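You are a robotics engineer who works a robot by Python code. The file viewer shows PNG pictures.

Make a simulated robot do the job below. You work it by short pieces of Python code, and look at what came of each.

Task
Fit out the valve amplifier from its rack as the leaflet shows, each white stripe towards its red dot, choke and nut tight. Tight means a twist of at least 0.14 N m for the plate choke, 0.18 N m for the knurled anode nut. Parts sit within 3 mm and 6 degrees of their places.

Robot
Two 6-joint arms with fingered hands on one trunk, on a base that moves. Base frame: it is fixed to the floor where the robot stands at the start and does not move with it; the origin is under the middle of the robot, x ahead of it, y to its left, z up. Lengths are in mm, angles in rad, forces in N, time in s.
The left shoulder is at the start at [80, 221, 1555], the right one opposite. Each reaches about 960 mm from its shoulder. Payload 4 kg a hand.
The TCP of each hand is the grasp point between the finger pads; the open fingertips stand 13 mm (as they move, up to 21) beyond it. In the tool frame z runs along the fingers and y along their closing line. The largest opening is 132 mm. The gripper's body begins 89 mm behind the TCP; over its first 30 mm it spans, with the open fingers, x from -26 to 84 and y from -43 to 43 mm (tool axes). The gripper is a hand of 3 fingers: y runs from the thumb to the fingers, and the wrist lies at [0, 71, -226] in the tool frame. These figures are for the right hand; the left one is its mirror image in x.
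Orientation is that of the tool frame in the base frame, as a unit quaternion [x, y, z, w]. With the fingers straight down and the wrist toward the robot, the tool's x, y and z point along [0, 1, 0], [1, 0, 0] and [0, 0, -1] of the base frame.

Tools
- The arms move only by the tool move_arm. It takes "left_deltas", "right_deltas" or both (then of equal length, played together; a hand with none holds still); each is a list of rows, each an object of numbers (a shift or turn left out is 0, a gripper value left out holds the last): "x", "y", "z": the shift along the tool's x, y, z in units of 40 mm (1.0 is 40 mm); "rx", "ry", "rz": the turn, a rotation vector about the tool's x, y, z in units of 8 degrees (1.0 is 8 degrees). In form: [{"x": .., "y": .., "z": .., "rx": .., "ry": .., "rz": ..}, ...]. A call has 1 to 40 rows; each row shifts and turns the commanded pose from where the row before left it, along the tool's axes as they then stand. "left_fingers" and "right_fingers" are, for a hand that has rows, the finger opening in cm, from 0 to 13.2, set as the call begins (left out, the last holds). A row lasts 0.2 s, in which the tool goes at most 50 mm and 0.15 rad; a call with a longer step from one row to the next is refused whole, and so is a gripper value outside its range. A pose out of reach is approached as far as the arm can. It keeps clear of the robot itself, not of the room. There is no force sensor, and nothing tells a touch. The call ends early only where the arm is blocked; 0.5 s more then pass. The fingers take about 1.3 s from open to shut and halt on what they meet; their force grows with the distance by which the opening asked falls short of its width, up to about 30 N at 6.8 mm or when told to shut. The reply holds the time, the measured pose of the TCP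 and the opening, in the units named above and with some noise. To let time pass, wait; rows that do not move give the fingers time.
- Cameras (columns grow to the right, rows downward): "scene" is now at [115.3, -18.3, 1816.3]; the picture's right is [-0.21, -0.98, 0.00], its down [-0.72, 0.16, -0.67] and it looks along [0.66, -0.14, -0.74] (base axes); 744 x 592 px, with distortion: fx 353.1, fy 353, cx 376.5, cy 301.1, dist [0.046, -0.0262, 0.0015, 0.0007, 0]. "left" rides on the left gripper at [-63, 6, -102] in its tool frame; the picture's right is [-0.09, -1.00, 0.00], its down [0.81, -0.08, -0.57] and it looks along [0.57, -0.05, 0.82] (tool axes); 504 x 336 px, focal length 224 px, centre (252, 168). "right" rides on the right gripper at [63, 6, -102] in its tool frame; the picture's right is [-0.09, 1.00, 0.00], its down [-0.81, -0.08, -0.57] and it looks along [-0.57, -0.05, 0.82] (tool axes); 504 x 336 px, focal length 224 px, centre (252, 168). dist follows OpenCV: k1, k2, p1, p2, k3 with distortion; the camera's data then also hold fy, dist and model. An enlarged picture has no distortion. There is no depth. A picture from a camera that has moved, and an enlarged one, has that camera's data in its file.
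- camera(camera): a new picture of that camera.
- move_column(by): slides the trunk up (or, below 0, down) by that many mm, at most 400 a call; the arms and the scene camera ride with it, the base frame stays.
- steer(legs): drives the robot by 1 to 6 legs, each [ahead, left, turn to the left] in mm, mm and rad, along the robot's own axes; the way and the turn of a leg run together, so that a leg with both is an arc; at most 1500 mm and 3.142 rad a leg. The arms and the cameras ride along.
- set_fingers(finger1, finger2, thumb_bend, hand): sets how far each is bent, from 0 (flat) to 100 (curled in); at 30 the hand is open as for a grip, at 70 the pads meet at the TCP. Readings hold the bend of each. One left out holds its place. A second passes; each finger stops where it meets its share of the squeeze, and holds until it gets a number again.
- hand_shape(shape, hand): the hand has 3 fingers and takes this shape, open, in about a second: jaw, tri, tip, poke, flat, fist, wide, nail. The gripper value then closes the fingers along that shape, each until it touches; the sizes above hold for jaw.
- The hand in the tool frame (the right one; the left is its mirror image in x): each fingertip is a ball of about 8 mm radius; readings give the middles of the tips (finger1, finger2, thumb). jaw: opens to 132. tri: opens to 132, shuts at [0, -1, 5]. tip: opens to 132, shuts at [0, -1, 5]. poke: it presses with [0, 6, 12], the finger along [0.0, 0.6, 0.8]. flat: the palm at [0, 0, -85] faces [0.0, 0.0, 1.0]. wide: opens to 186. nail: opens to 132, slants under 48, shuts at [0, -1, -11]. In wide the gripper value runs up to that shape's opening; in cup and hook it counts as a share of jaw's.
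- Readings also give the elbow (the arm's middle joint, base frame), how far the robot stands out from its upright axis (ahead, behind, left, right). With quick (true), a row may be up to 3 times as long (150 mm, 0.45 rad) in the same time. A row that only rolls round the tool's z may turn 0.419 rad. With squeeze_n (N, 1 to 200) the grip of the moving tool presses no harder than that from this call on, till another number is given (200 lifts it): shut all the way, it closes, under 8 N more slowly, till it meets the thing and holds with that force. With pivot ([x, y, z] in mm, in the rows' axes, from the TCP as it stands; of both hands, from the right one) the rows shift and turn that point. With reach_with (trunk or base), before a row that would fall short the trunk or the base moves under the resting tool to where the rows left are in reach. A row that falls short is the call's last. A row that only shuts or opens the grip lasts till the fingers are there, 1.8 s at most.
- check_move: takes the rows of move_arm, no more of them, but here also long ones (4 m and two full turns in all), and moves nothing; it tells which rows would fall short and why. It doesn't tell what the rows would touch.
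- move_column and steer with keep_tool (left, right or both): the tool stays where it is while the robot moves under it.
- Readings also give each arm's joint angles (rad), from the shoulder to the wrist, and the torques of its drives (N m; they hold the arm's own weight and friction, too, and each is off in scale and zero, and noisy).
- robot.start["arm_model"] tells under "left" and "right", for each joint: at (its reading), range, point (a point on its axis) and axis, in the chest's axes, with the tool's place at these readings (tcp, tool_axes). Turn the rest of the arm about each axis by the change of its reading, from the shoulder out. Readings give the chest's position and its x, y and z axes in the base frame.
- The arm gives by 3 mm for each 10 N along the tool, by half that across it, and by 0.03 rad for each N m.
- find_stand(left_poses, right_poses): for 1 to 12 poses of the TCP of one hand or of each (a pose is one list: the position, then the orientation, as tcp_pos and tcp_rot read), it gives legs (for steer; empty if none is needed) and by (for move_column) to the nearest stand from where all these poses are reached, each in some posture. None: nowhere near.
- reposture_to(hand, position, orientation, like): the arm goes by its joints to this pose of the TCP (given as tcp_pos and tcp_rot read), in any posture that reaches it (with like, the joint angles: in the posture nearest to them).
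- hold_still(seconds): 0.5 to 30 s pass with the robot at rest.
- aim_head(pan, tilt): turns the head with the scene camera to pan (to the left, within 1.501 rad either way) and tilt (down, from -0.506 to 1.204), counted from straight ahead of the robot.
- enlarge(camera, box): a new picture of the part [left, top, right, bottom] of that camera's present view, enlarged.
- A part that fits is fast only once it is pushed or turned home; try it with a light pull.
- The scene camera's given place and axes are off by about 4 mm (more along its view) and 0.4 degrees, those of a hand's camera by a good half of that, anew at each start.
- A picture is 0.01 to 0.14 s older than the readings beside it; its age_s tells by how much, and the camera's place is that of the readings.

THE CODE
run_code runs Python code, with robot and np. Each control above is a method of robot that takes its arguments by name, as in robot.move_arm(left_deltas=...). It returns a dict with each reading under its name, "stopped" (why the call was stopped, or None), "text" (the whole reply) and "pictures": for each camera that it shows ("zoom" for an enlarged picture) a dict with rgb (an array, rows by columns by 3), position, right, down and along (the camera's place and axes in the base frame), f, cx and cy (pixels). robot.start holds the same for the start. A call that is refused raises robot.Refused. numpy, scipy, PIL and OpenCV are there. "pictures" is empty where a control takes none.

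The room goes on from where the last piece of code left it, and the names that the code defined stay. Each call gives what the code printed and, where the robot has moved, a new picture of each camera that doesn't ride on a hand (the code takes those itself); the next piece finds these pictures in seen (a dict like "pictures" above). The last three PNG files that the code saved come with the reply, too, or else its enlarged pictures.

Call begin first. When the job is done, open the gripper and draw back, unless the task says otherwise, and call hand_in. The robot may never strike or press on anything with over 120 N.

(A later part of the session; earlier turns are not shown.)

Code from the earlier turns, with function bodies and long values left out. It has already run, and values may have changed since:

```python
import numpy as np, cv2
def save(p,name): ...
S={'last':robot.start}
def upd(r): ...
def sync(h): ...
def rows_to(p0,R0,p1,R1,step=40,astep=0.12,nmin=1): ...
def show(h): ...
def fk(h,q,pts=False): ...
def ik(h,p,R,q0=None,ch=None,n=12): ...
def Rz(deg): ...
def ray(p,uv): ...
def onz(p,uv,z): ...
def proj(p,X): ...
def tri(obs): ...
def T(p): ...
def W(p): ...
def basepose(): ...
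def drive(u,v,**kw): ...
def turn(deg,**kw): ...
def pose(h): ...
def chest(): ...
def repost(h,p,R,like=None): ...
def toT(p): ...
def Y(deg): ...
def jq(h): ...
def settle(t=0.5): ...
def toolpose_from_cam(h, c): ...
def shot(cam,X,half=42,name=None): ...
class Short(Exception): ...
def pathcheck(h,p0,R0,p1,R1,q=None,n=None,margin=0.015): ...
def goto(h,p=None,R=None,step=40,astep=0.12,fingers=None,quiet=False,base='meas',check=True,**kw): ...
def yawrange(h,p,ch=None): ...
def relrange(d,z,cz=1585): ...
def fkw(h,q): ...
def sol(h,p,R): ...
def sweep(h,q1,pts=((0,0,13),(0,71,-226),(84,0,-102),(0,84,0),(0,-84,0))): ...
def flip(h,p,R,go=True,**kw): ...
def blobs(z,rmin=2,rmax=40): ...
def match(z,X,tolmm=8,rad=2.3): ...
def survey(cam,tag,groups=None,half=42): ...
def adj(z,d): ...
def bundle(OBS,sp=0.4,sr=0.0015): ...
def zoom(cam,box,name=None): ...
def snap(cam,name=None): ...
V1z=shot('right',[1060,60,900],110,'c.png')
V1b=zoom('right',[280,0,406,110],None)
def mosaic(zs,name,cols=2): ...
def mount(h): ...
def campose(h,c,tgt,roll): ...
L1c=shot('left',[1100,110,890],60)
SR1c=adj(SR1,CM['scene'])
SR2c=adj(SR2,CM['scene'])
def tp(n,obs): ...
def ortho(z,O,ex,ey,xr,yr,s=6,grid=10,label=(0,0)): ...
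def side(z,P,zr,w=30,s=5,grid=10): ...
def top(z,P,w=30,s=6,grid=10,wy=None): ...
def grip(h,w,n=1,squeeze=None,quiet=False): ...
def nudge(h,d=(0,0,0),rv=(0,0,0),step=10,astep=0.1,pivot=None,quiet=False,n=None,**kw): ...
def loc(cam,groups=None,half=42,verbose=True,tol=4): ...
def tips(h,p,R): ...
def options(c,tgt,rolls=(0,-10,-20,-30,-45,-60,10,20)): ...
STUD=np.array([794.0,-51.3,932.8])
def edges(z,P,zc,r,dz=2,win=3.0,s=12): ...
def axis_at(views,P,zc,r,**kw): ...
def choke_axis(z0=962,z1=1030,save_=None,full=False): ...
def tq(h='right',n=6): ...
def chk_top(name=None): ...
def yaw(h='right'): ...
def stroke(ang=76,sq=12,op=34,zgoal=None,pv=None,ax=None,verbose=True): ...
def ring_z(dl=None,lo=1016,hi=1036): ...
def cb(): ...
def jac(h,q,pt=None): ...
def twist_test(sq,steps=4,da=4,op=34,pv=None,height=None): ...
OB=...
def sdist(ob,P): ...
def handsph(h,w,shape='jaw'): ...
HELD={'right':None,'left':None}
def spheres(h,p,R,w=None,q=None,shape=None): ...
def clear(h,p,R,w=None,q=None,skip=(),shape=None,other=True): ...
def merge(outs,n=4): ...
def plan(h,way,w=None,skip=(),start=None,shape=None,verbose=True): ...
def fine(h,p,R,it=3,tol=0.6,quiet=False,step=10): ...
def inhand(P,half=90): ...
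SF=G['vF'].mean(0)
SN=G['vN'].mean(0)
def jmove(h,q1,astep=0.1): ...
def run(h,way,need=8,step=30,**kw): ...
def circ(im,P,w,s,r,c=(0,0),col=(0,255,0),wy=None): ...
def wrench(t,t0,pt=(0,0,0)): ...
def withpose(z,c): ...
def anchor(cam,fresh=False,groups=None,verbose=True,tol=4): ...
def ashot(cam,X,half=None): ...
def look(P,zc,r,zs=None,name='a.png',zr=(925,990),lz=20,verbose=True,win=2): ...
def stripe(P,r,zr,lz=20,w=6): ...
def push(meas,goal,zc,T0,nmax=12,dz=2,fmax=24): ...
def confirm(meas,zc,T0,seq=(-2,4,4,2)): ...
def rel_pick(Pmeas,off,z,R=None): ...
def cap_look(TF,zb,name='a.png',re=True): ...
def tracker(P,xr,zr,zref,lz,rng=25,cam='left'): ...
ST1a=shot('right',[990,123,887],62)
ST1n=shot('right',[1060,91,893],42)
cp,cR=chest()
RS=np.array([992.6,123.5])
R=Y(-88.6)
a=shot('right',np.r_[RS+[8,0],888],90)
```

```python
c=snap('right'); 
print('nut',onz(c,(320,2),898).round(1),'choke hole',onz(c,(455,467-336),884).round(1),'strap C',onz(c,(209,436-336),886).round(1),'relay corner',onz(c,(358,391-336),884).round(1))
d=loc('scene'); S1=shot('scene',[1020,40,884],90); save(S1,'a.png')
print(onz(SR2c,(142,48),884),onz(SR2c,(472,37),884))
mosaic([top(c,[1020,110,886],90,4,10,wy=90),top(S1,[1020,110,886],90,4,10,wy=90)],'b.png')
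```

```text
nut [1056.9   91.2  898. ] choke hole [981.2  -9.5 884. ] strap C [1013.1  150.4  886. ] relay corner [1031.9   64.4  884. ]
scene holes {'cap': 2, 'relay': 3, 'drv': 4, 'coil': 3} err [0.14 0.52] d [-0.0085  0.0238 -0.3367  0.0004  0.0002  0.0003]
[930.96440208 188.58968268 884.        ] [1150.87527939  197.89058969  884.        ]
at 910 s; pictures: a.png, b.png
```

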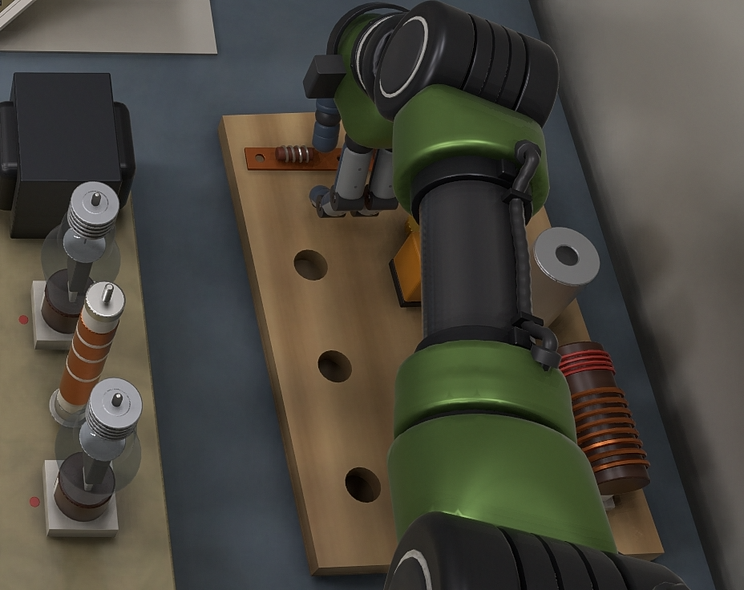

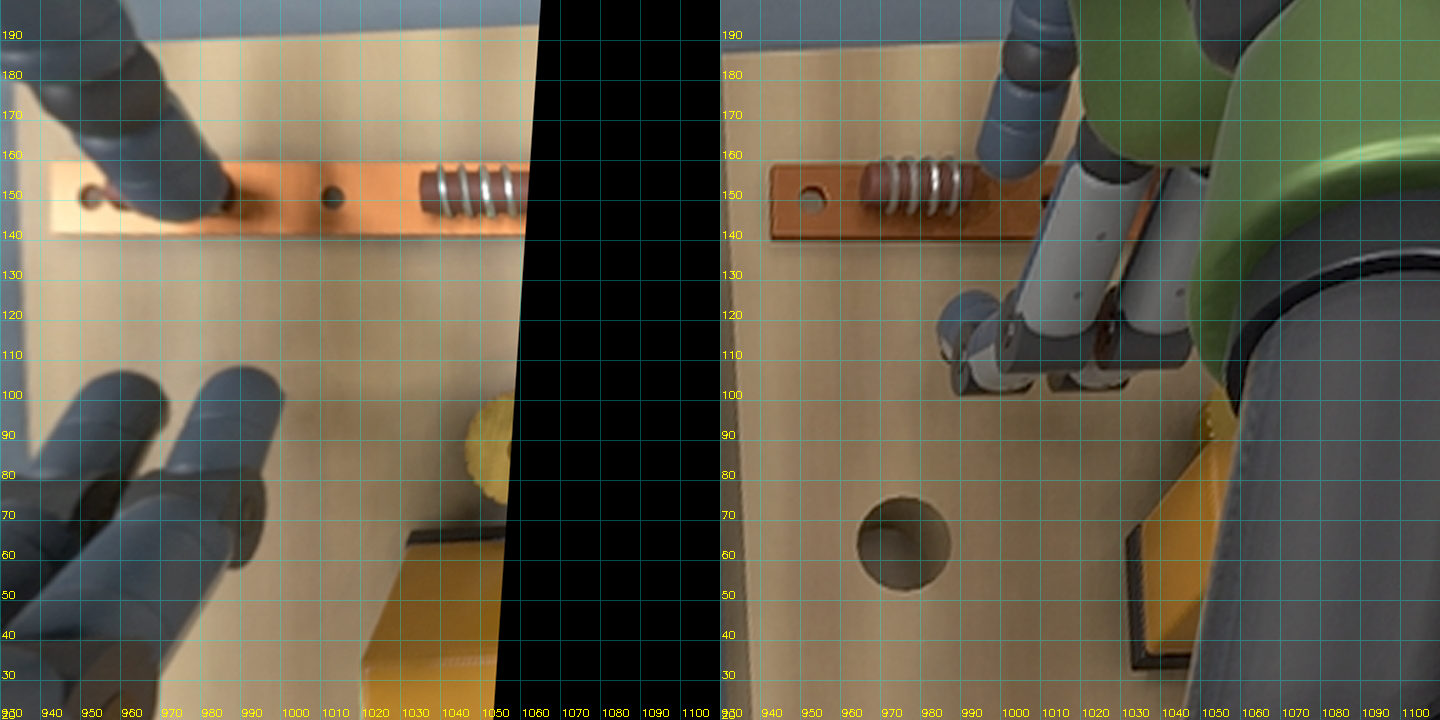

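```python
OB['strap']=('box',[942,140,884],[1084,160,887.5]); OB['strapR']=('box',[1035,143,884],[1064,158,900])
RS=np.array([977.0,150.5]); R=Y(-90.2)
nudge('right',[0,0,10],quiet=True); run('right',[(np.r_[RS,930],R,10)]); fine('right',np.r_[RS,920],R); print(jq('right'))
a=shot('right',np.r_[RS+[8,0],888],90); b=shot('right',[1025,150.5,886],90)
mosaic([top(a,np.r_[RS,893.3],30,8,5,wy=20),top(a,[983,150.5,886],45,8,5,wy=20),snap('right')],'a.png')
```

```text
[977. 150. 930.] [ 0.19  0.36  0.    1.05  0.18 -0.73  2.87] [('strap', 'thumb', 29), ('rack', 'finger', 32), ('relay', 'finger', 35), ('strapR', 'finger', 44)]
right t 912.3 pos [977.5 150.3 929.6] z [ 0.    -0.002 -1.   ] y [-0.002 -1.     0.002] w 27.0 stop None
right t 915.6 pos [975.7 150.8 919. ] z [-0.     0.002 -1.   ] y [-0.004 -1.    -0.002] w 27.0 stop None
[0.195, 0.353, 0.0, 1.033, 0.185, -0.702, 2.859]
at 916 s; pictures: scene, a.png
```

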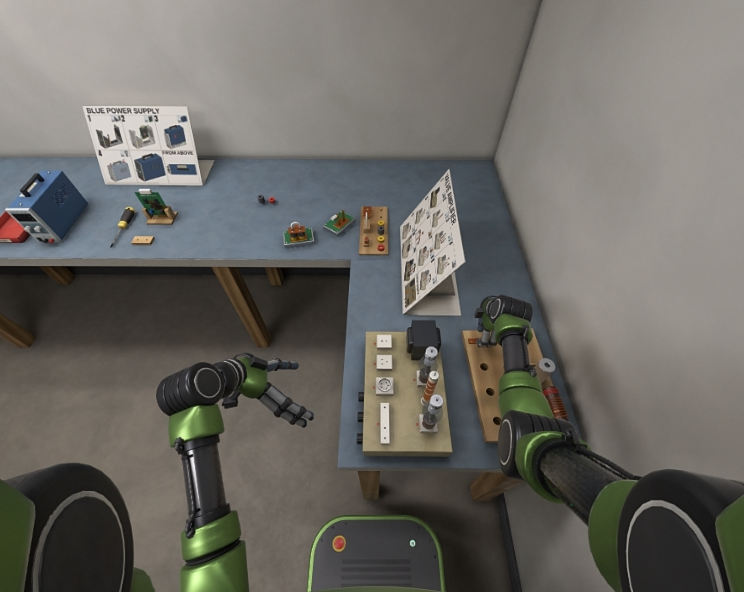

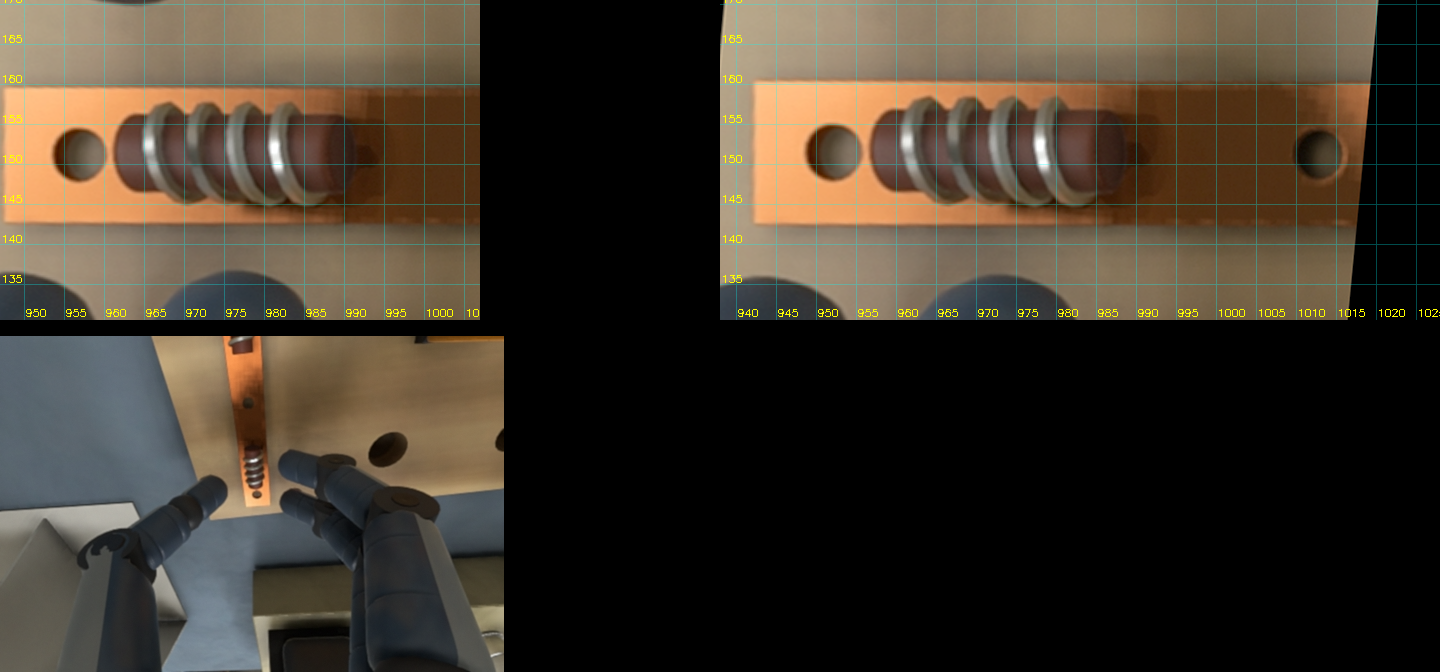

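```python
nudge('right',[0.8,0.5,-12],step=4,quiet=True); settle(0.5); T0=tq()
nudge('right',[0,0,-7],step=2); settle(0.6); print(wrench(tq(),T0)); h0=inhand([5,0,5],100)
a=shot('right',np.r_[RS+[15,0],888],115)
mosaic([h0,top(a,[983,150.5,886],45,8,5,wy=20)],'a.png'); show('right')
```

```text
right t 920.4 pos [977.6 152.1 900.5] z [-0.     0.002 -1.   ] y [-0.004 -1.    -0.002] w 27.0 stop None
[ 0.78  2.77 -2.02 -0.48  0.13  0.09]
right t 922.7 pos [977.7 152.1 900.5] z [-0.     0.002 -1.   ] y [-0.004 -1.    -0.002] w 27.0 stop None
at 923 s; pictures: scene, a.png
```

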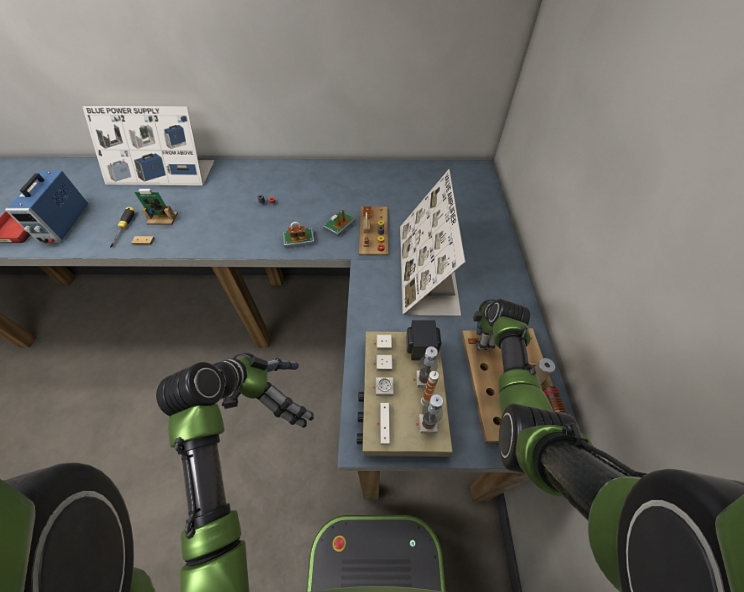

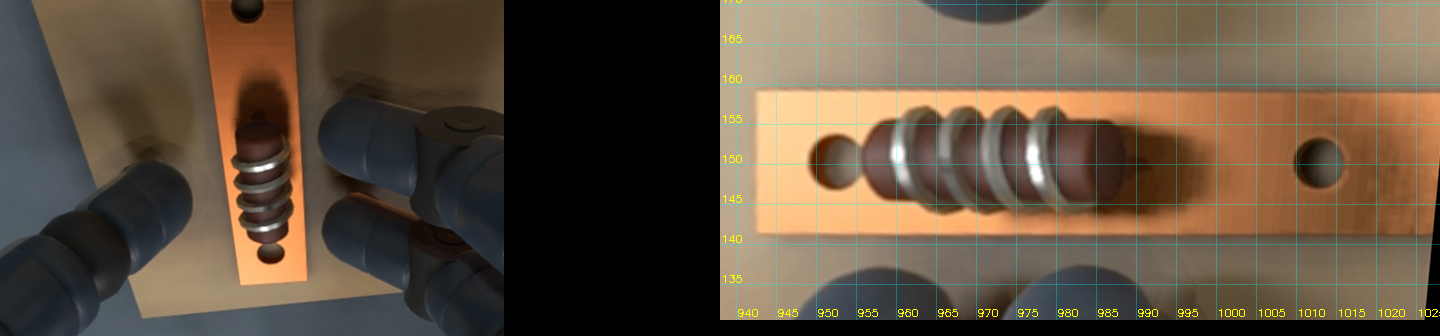

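```python
nudge('right',[-0.8,-1.5,-1.3]); settle(0.6); print(wrench(tq(),T0)); h0=inhand([5,0,5],100)
grip('right',0,squeeze=14); settle(0.5); h1=inhand([5,0,5],100); print(wrench(tq(),T0))
nudge('right',[0,0,8],step=3); settle(0.5); h2=inhand([5,0,5],100)
mosaic([h0,h1,h2,snap('right')],'a.png')
```

```text
right t 923.2 pos [976.2 151.2 900. ] z [-0.     0.002 -1.   ] y [-0.004 -1.    -0.002] w 27.0 stop None
[ 0.76  1.99 -1.64 -0.36  0.11  0.02]
w 7.0 bend [68.0, 68.0, 68.0] tips [[12.3, 11.1, 5.0], [-12.0, 10.9, 5.0], [-0.6, -11.1, 4.1]] None
[ 0.35  3.55 -2.74 -0.59  0.    0.06]
right t 930.5 pos [976.3 150.4 906.5] z [-0.     0.002 -1.   ] y [-0.004 -1.    -0.002] w 7.5 stop None
at 931 s; pictures: scene, a.png
```

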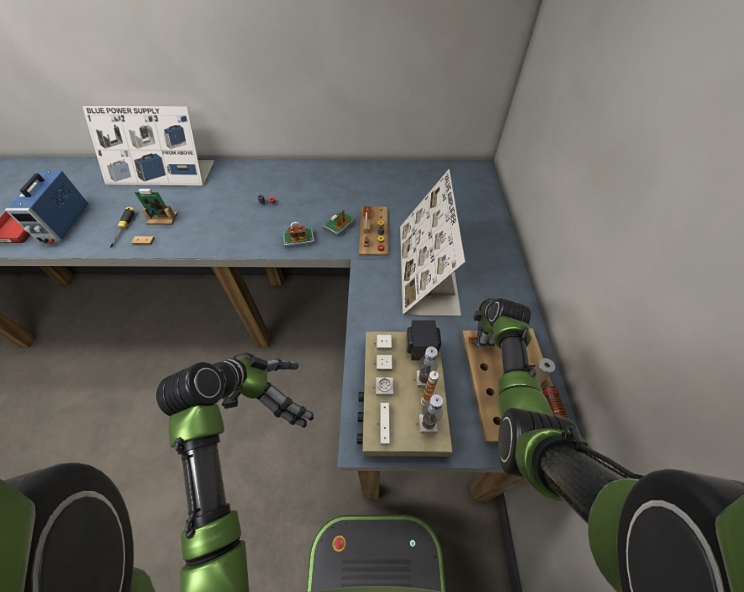

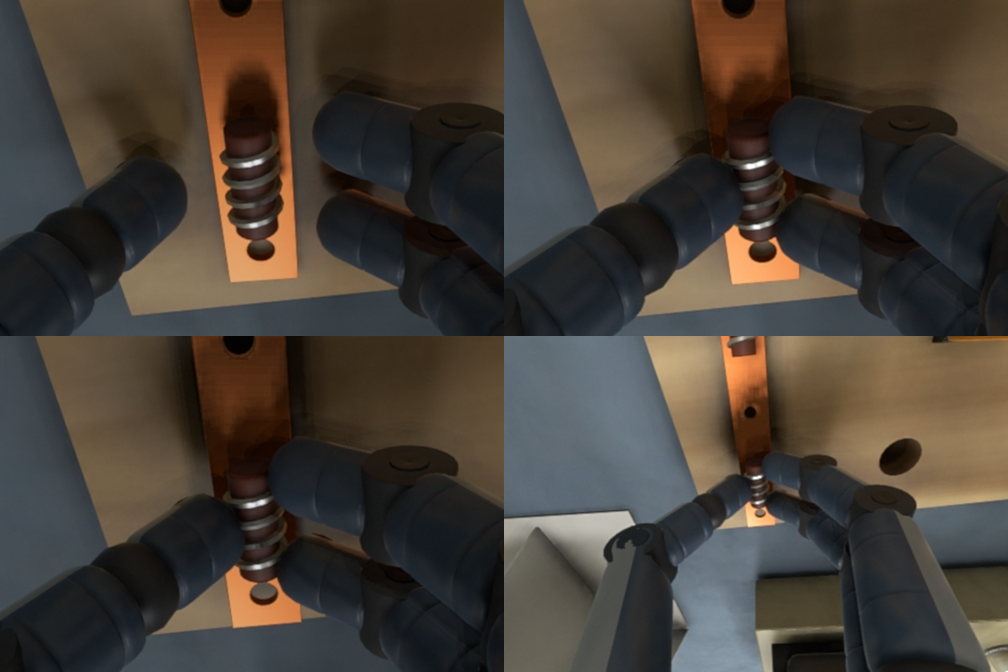

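```python
nudge('right',[0,0,12],step=3); settle(0.5); h3=inhand([15,0,5],120)
settle(2.0); h4=inhand([15,0,5],120)
def strap_pose(verbose=True):
    p,R=pose('right'); out=[]
    for x in (-24,36):
        z=shot('right',p+R.apply([x,0,12]),42); out.append(z)
    return out
mosaic([h3,h4]+strap_pose(),'a.png')
```

```text
right t 932.1 pos [975.9 150.3 919.2] z [-0.     0.002 -1.   ] y [-0.004 -1.    -0.002] w 7.7 stop None
at 935 s; pictures: scene, a.png
```

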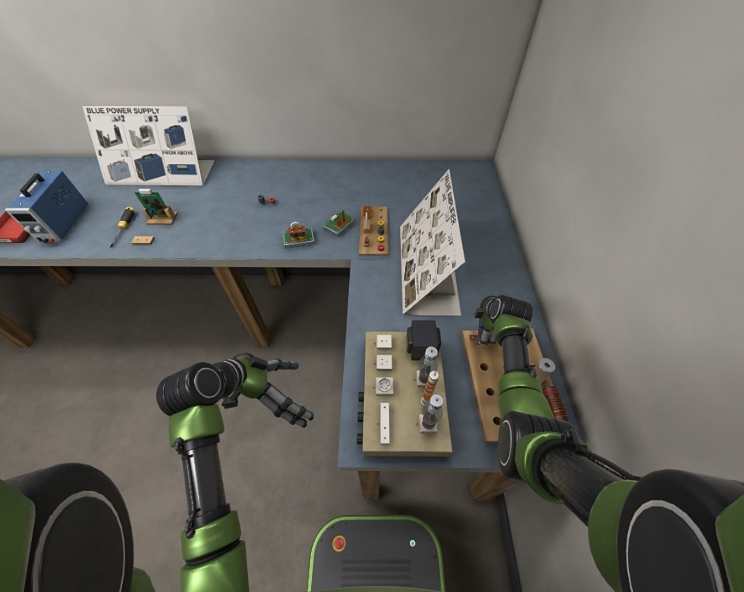

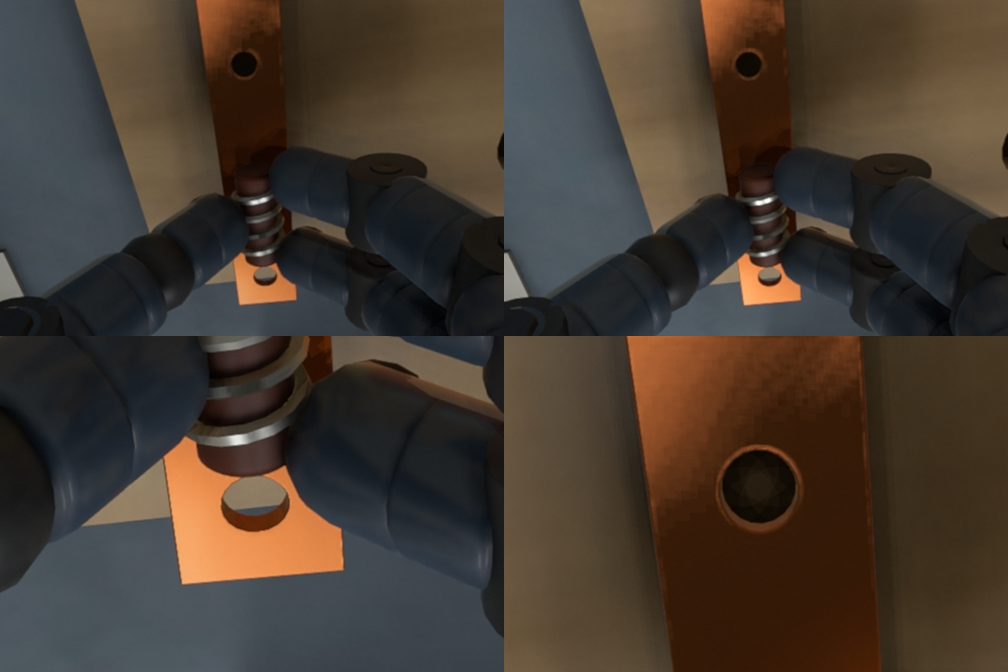

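```python
nudge('right',[0,0,-19.5],step=3); settle(0.5); grip('right',28); nudge('right',[0,0,35],step=8); settle(0.5)
r=upd(robot.hand_shape(shape='nail',hand='right')); grip('right',30)
nudge('right',[36,0,-15]); settle(0.8); print(jq('right'))
a=shot('right',[1005,150.5,886],125)
mosaic([top(a,[1000,150.5,886],60,8,5,wy=25),snap('right')],'a.png')
```

```text
right t 936.3 pos [975.6 150.  900.2] z [-0.     0.002 -1.   ] y [-0.004 -1.    -0.002] w 7.5 stop None
w 26.8 bend [62.0, 62.0, 62.0] tips [[12.2, 21.2, 5.9], [-12.2, 21.9, 4.5], [-0.7, -22.3, 4.4]] None
right t 939.4 pos [975.2 149.4 935.9] z [-0.     0.002 -1.   ] y [-0.004 -1.    -0.002] w 27.1 stop None
w 28.9 bend [66.0, 67.0, 48.0] tips [[11.8, 23.1, -10.2], [-12.8, 21.7, -10.6], [-0.5, -22.9, -11.8]] None
right t 945.1 pos [1011.1  150.1  919.2] z [-0.     0.002 -1.   ] y [-0.004 -1.    -0.002] w 29.7 stop None
[0.264, 0.375, 0.0, 1.004, 0.253, -0.709, 2.754]
at 946 s; pictures: scene, a.png
```

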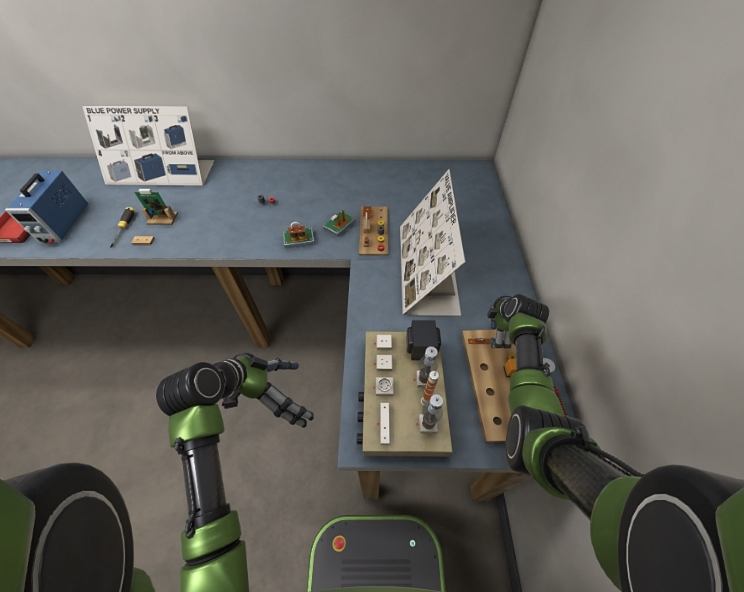

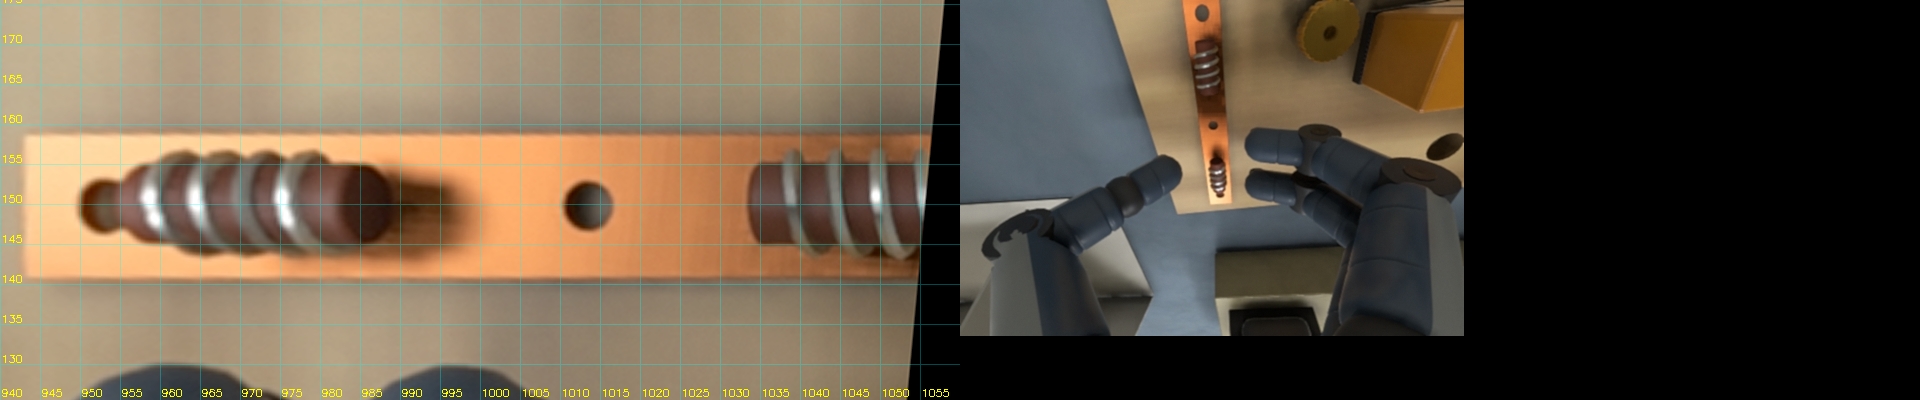

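```python
nudge('right',[2.4,-0.2,-20],step=7,quiet=True); nudge('right',[0,0,-10],step=3); settle(0.6); T0=tq(n=8)
for i in range(7):
    nudge('right',[0,0,-1.5],quiet=True); settle(0.5); wr=wrench(tq(n=8),T0); print(pose('right')[0].round(1),wr,S['last']['right_fingertips'])
    if wr[2]<-3: break
h0=inhand([10,0,-2],110); a=shot('right',[1015,150,886],90)
mosaic([h0,top(a,[1013,150,886],30,8,5,wy=20)],'a.png')
```

```text
right t 948.2 pos [1013.4  149.7  889. ] z [-0.     0.002 -1.   ] y [-0.004 -1.    -0.002] w 29.7 stop None
[1014.5  149.5  888.6] [-0.66  0.29 -0.1  -0.04 -0.11 -0.01] [[11.1, 22.5, -11.1], [-11.7, 23.0, -11.3], [0.1, -24.2, -11.8]]
[1014.   148.8  886.6] [-0.31 -0.22  0.48 -0.01 -0.09 -0.03] [[11.1, 22.5, -11.1], [-11.7, 23.0, -11.3], [0.1, -24.2, -11.8]]
[1014.   150.1  886.4] [ 0.09  1.42 -1.14 -0.24  0.01 -0.02] [[11.1, 22.5, -11.1], [-11.7, 23.0, -11.3], [0.1, -24.2, -11.8]]
[1013.5  149.2  883.6] [-0.7   0.47 -0.38 -0.07 -0.14 -0.03] [[11.1, 22.5, -11.1], [-11.7, 23.0, -11.3], [0.1, -24.2, -11.8]]
[1014.4  150.7  882.3] [ 0.1   1.66 -1.44 -0.26  0.05  0.04] [[11.1, 22.5, -11.1], [-11.7, 23.0, -11.3], [0.1, -24.2, -11.8]]
[1014.   149.2  881.8] [ 0.01  0.88 -0.96 -0.12  0.03  0.  ] [[11.1, 22.5, -11.1], [-11.7, 23.0, -11.3], [0.1, -24.2, -11.8]]
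[1013.6  150.4  881.2] [ 0.04  1.46 -2.61 -0.32  0.09  0.02] [[11.1, 22.5, -11.1], [-11.7, 23.0, -11.3], [0.1, -24.2, -11.8]]
at 975 s; pictures: scene, a.png
```

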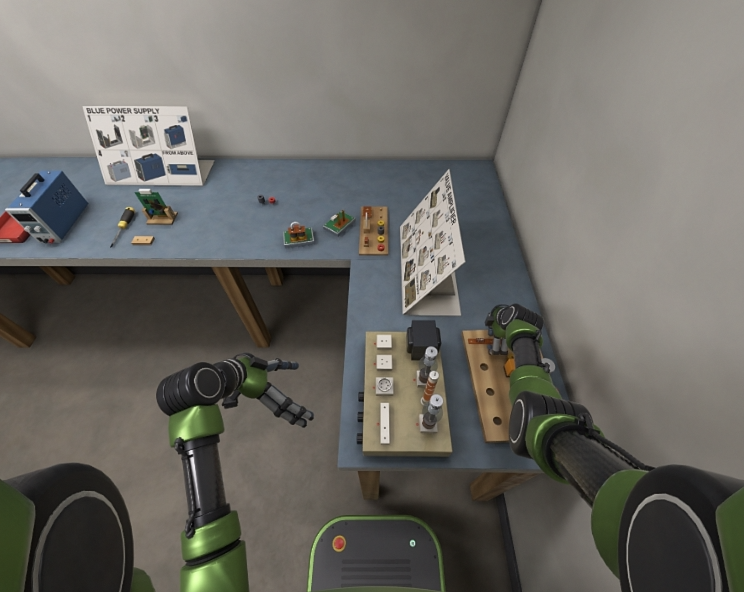

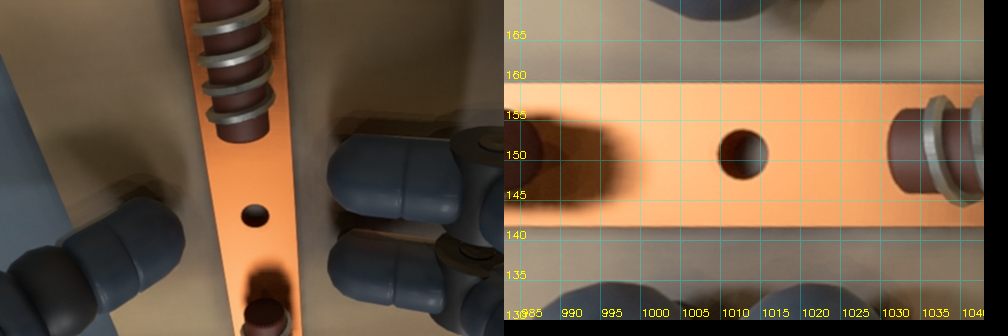

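```python
nudge('right',[0,0,-0.8],quiet=True); settle(0.5); print(wrench(tq(n=8),T0))
grip('right',0,squeeze=5); settle(0.5); h1=inhand([10,0,-2],110); print(wrench(tq(n=8),T0),S['last']['right_fingertips'])
nudge('right',[0,0,16],step=8); settle(0.5); h2=inhand([10,0,-2],110); print(S['last']['right_fingertips'])
mosaic([h0,h1,h2,snap('right')],'a.png')
```

```text
[ 1.    2.9  -4.98 -0.6   0.16  0.06]
w 10.6 bend [72.0, 72.0, 54.0] tips [[12.1, 13.4, -10.5], [-12.0, 13.1, -11.4], [0.1, -12.5, -12.8]] None
[ 0.26  3.15 -5.06 -0.38  0.1   0.09] [[12.1, 13.4, -10.5], [-12.0, 13.1, -11.4], [0.1, -12.5, -12.8]]
right t 983.7 pos [1013.   148.6  895.3] z [-0.     0.002 -1.   ] y [-0.004 -1.    -0.002] w 9.6 stop None
[[12.2, 12.9, -10.4], [-11.3, 11.2, -9.3], [-0.3, -12.6, -12.4]]
at 984 s; pictures: scene, a.png
```

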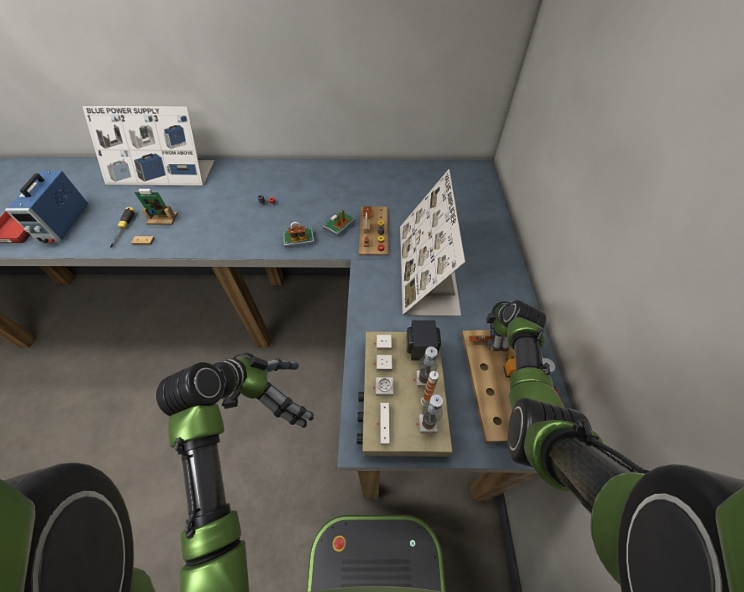

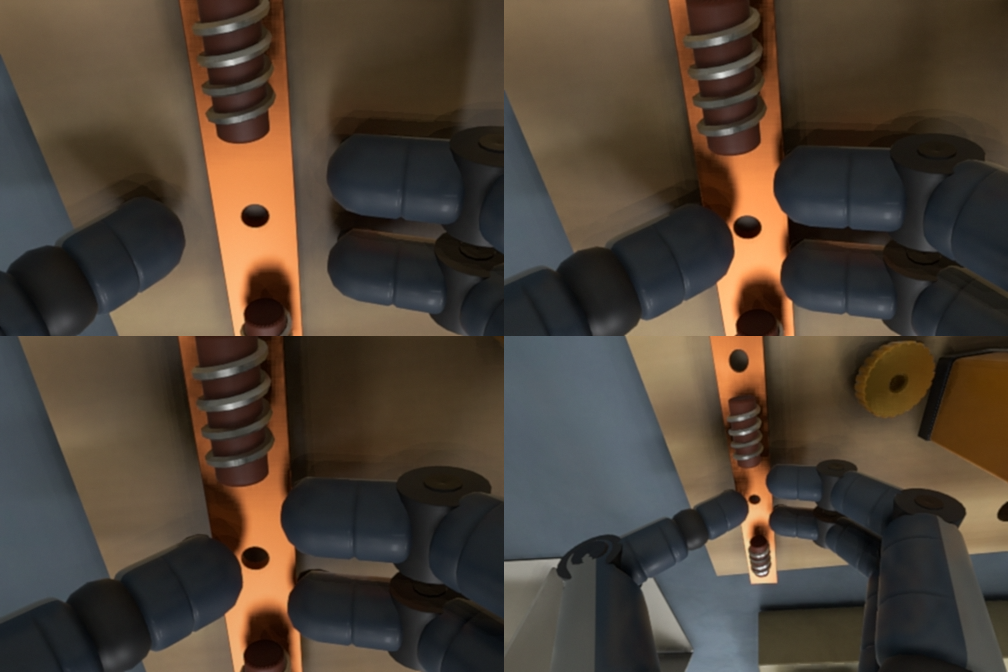

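```python
HELD['right']=[(x,0,-4,9) for x in range(-63,64,9)]; OB.pop('strap'); OB.pop('strapR')
nudge('right',[0,0,34],step=8,quiet=True)
run('right',[([1005,145,955],Y(-75),8),([1000,135,955],Y(-45),8)],need=5)
h3=inhand([10,0,-2],110)
r=drive(840,-490,keep_tool='right'); show('right'); show('left'); print(chest()[0])
h4=inhand([10,0,-2],110); mosaic([h3,h4],'a.png')
```

```text
[1005.  145.  955.] [ 0.29  0.37  0.    1.11  0.43 -0.9   2.43] [('relay', 'finger', 42), ('bar1', 'held', 50), ('rack', 'held', 53), ('nut', 'finger', 56)]
  [1000.  135.  955.] [ 0.33  0.42  0.    1.03  0.67 -1.19  1.86] [('relay', 'finger', 42), ('leaflet', 'thumb', 58), ('rack', 'held', 66), ('bar1', 'held', 67)]
right t 988.5 pos [998.8 135.7 955.2] z [ 0.  0. -1.] y [ 0.705 -0.709  0.   ] w 7.9 stop None
base [ 838.4 -491.4   90.5] None
right t 992.5 pos [1001.5  135.5  955.7] z [ 0.001 -0.002 -1.   ] y [ 0.701 -0.713  0.002] w 7.9 stop None
left t 992.5 pos [ 670.9  -96.1 1099.1] z [ 0.684  0.031 -0.729] y [ 0.329 -0.905  0.269] w 131.9 stop None
[ 839.10881777 -487.22519633 1584.7       ]
at 992 s; pictures: scene, a.png
```

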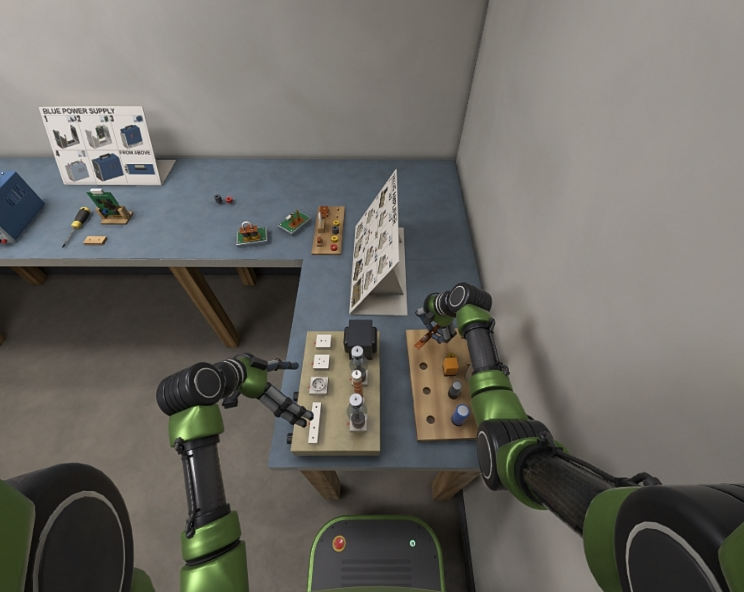

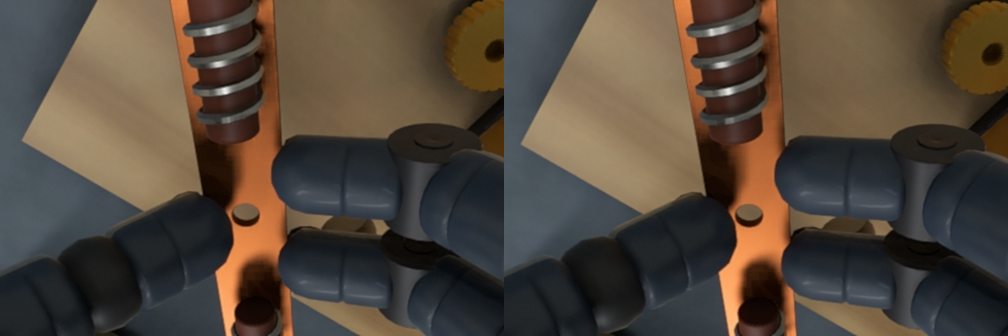

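```python
RP=Y(0); pl=np.r_[STUD[:2],0]
run('right',[([960,80,1060],Y(-20),12),([900,0,1125],RP,12),(pl+[0,0,1125],RP,12)],step=12)
fine('right',pl+[0,0,1116],RP,step=5)
anchor('left',True); anchor('scene')
def strap_views(zs,name='a.png'):
    anchor('left',verbose=False); anchor('scene',verbose=False)
    ims=[]; out={}
    for n,v in (('F',SF[1]),('C',STUD[1]),('N',SN[1])):
        P=np.array([794.0,v,zs]); a=ashot('left',P-[0,0,8]); out['l'+n]=a; ims.append(side(a,P,(1075,1130),22,8,5))
    for n,v in (('F',SF[1]),('C',STUD[1]),('N',SN[1])):
        P=np.array([794.0,v,zs]); 
        if n=='N': b=ashot('scene',P)
        else: b=shot('right',P,50)
        out['t'+n]=b; ims.append(top(b,P,22,8,5))
    mosaic(ims,name,cols=3); return out
SV=strap_views(1120)
```

```text
[ 960.   80. 1060.] [-0.06  0.25  0.    1.59  0.63 -1.52  2.06] [('relay', 'finger', 49), ('can', 'finger', 76), ('rack', 'held', 77), ('nut', 'finger', 78)]
  [ 900.    0. 1125.] [-0.2   0.17  0.    1.89  0.71 -1.82  2.05] [('capFp', 'thumb', 77), ('capF', 'thumb', 78), ('chokestud', 'thumb', 89), ('vFt', 'thumb', 91)]
  [ 794.  -51. 1125.] [-0.49  0.14  0.    1.93  0.61 -1.67  2.25] [('chokestud', 'held', 18), ('capFp', 'held', 23), ('capNp', 'held', 23), ('choke', 'held', 33)]
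right t 1001.5 pos [ 793.7  -48.2 1122.3] z [ 0.002 -0.004 -1.   ] y [1.    0.003 0.002] w 8.3 stop None
right t 1004.9 pos [ 794.5  -50.9 1116.1] z [-0.009  0.002 -1.   ] y [ 1.     0.003 -0.009] w 8.2 stop None
left holes {'relay': 3, 'drv': 3} err [0.07 0.13] d [ 0.7516  0.4497 -0.0208 -0.0005  0.001   0.0011]
scene holes {'cap': 2, 'relay': 2, 'drv': 4, 'coil': 3} err [0.18 0.41] d [-0.0188  0.0286  0.0335  0.      0.0001  0.0002]
at 1005 s; pictures: scene, a.png
```

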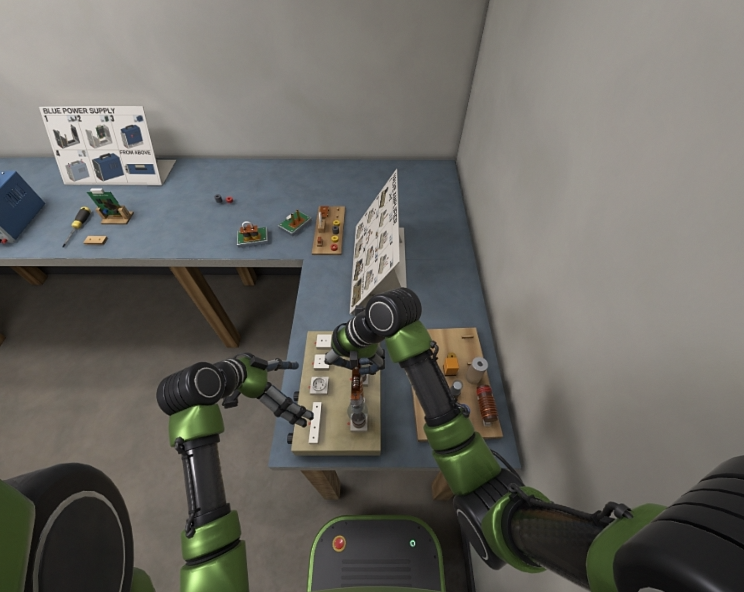

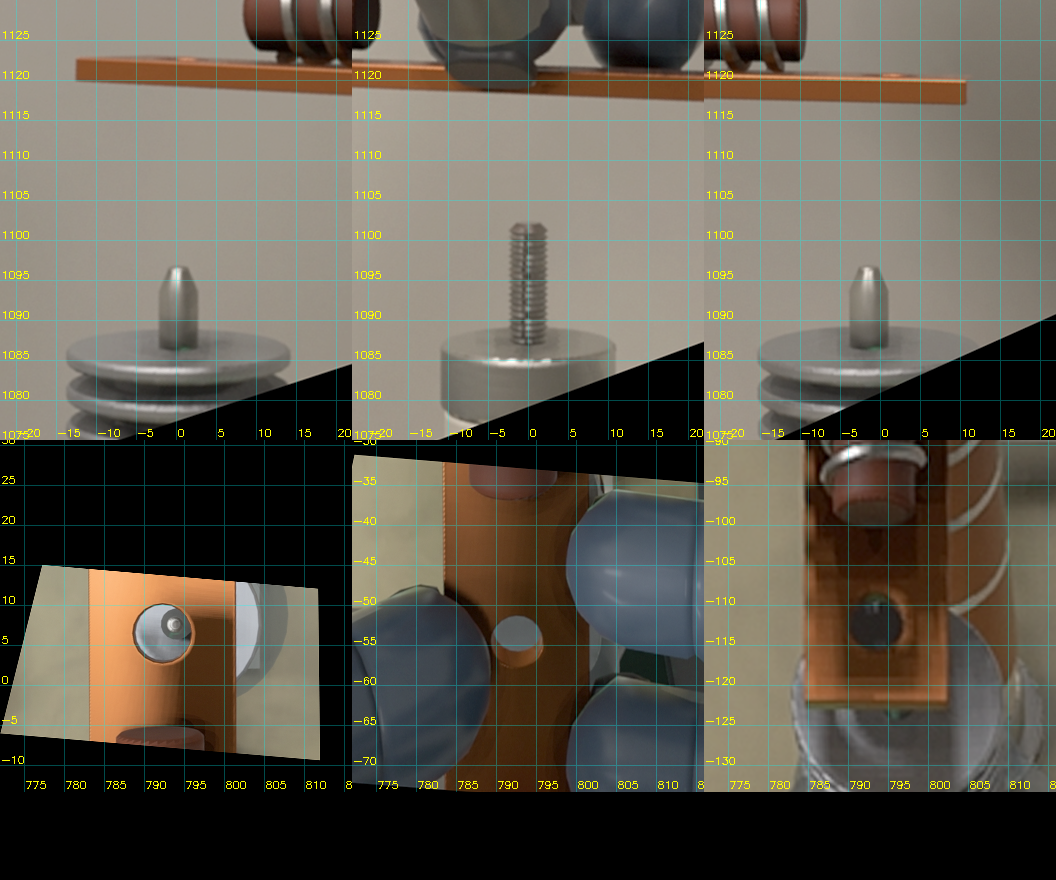

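```python
nudge('right',[0.1,1.5,-15],[-0.8,0,0],pivot=[0,0,-4],step=4); settle(1.0)
SV=strap_views(1106)
```

```text
right t 1006.1 pos [ 794.5  -49.3 1101.7] z [-0.006 -0.008 -1.   ] y [ 1.     0.003 -0.006] w 8.2 stop None
at 1007 s; pictures: scene, a.png
```

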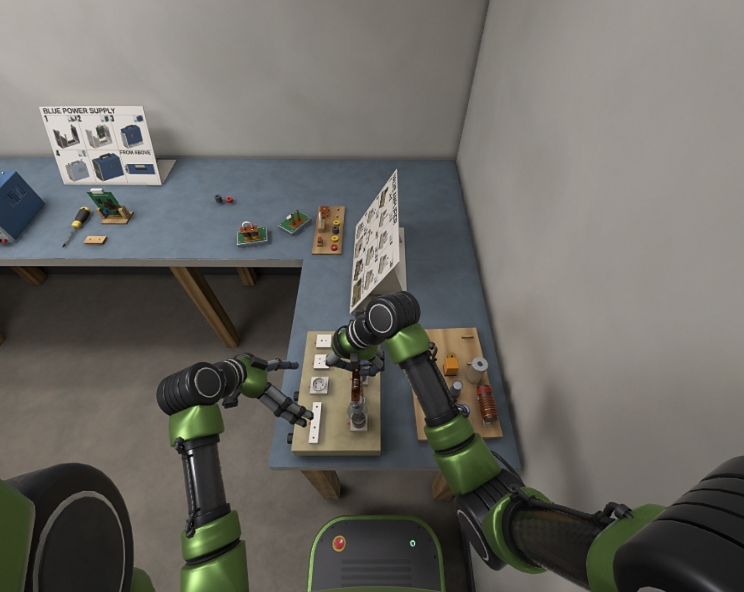

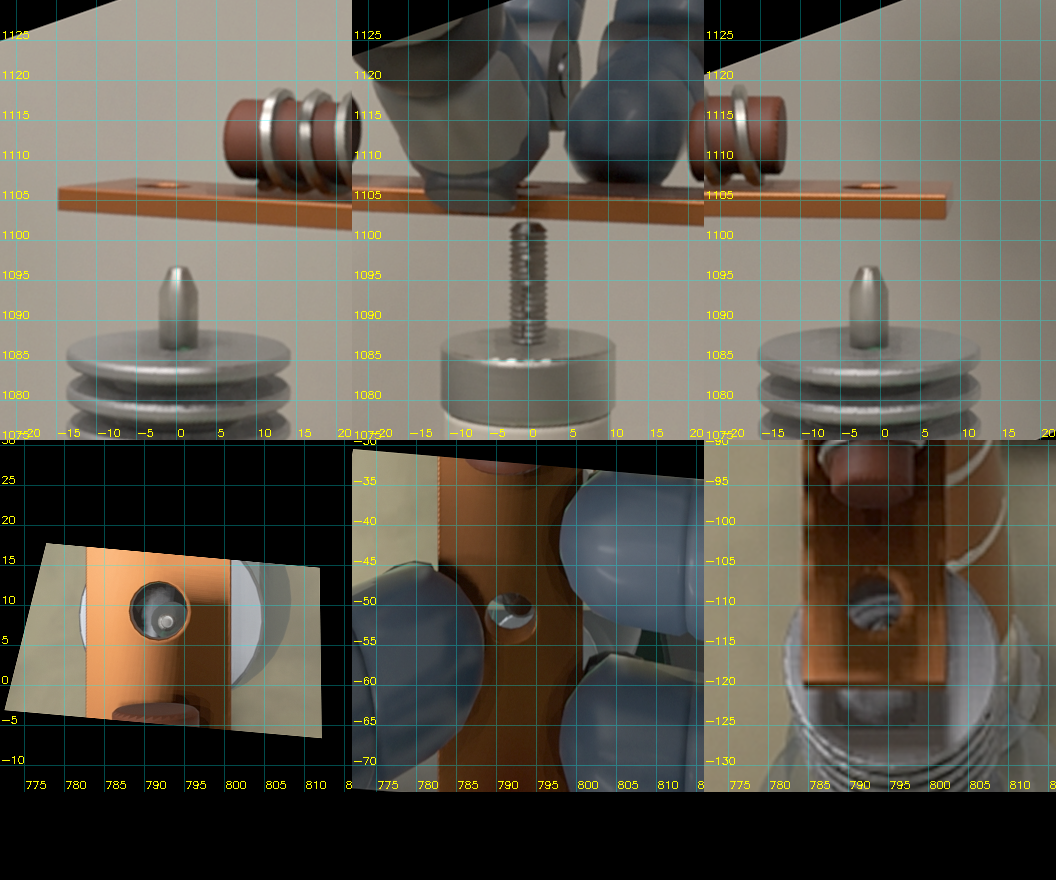

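```python
nudge('right',[0.55,-0.95,-0.5]); settle(1.0)
SV=strap_views(1106)
```

```text
right t 1007.8 pos [ 795.3  -50.4 1101.7] z [-0.006 -0.008 -1.   ] y [ 1.     0.003 -0.006] w 7.9 stop None
at 1009 s; pictures: scene, a.png
```

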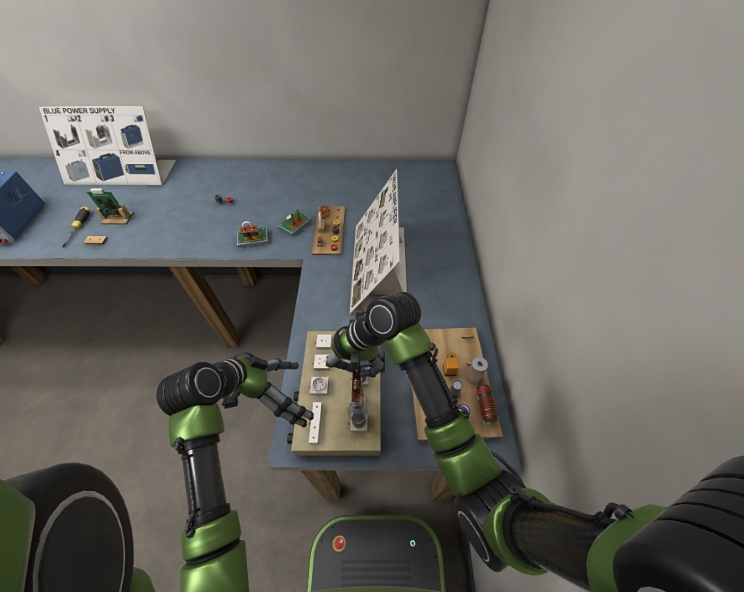

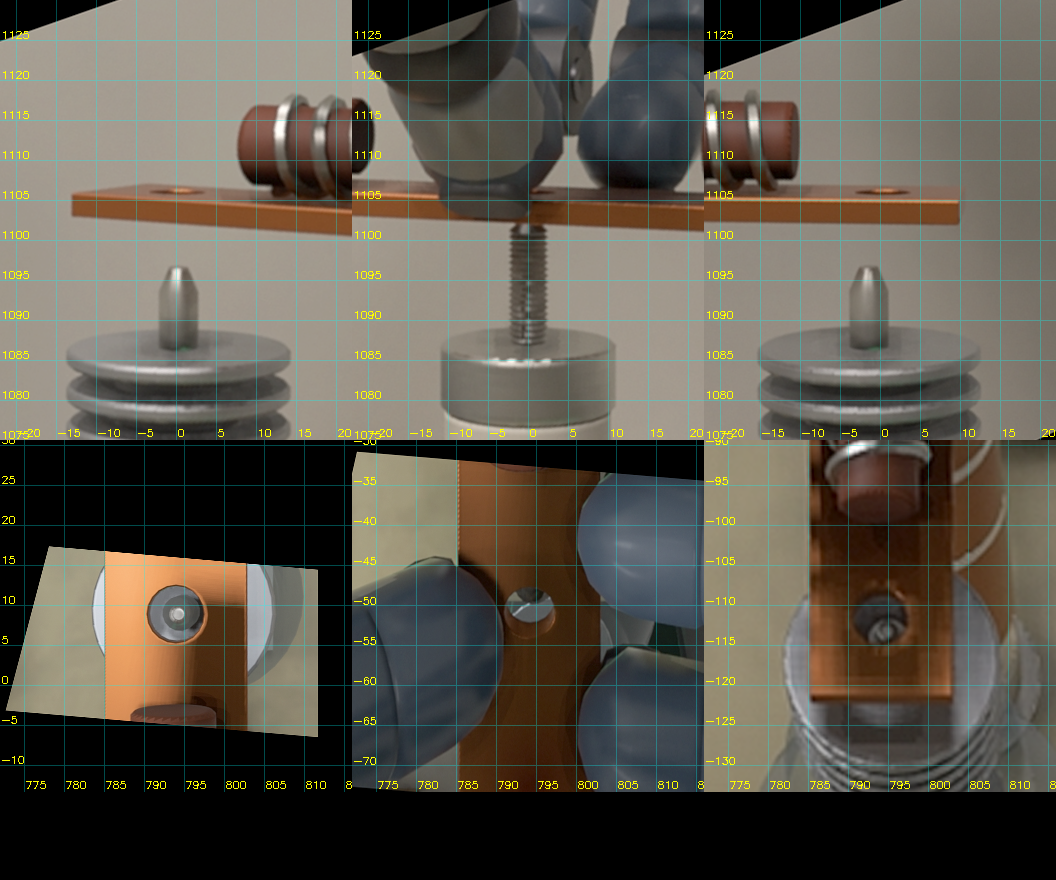

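```python
PC=np.array([794.0,STUD[1],1106]); meas=tracker(PC,(5,21),(1099,1122),1106,-8)
T0=tq(n=8); zc=1106; pics=[]
for i in range(4):
    nudge('right',[0,0,-1.5],quiet=True); settle(0.5); zc-=1.5; s,a=meas(); wr=wrench(tq(),T0); print(zc,s,wr); pics.append(side(a,PC,(1080,1120),22,7,5))
    if s['top']-zc>1.5: break
mosaic(pics,'b.png',cols=4); SV=strap_views(s['top'])
```

```text
1104.5 {'lat': -0.25, 'top': 1104.88, 'sc': 0.86} [ 0.17 -0.02  0.3   0.03  0.06 -0.02]
1103.0 {'lat': -0.5, 'top': 1102.75, 'sc': 0.87} [-0.33 -0.03  0.11  0.05 -0.1  -0.02]
1101.5 {'lat': -0.25, 'top': 1102.5, 'sc': 0.95} [-0.06 -0.03  0.41  0.02 -0.09 -0.05]
1100.0 {'lat': -0.25, 'top': 1100.62, 'sc': 0.93} [ 0.08 -0.14  0.09  0.04 -0.01 -0.02]
at 1023 s; pictures: scene, b.png, a.png
```

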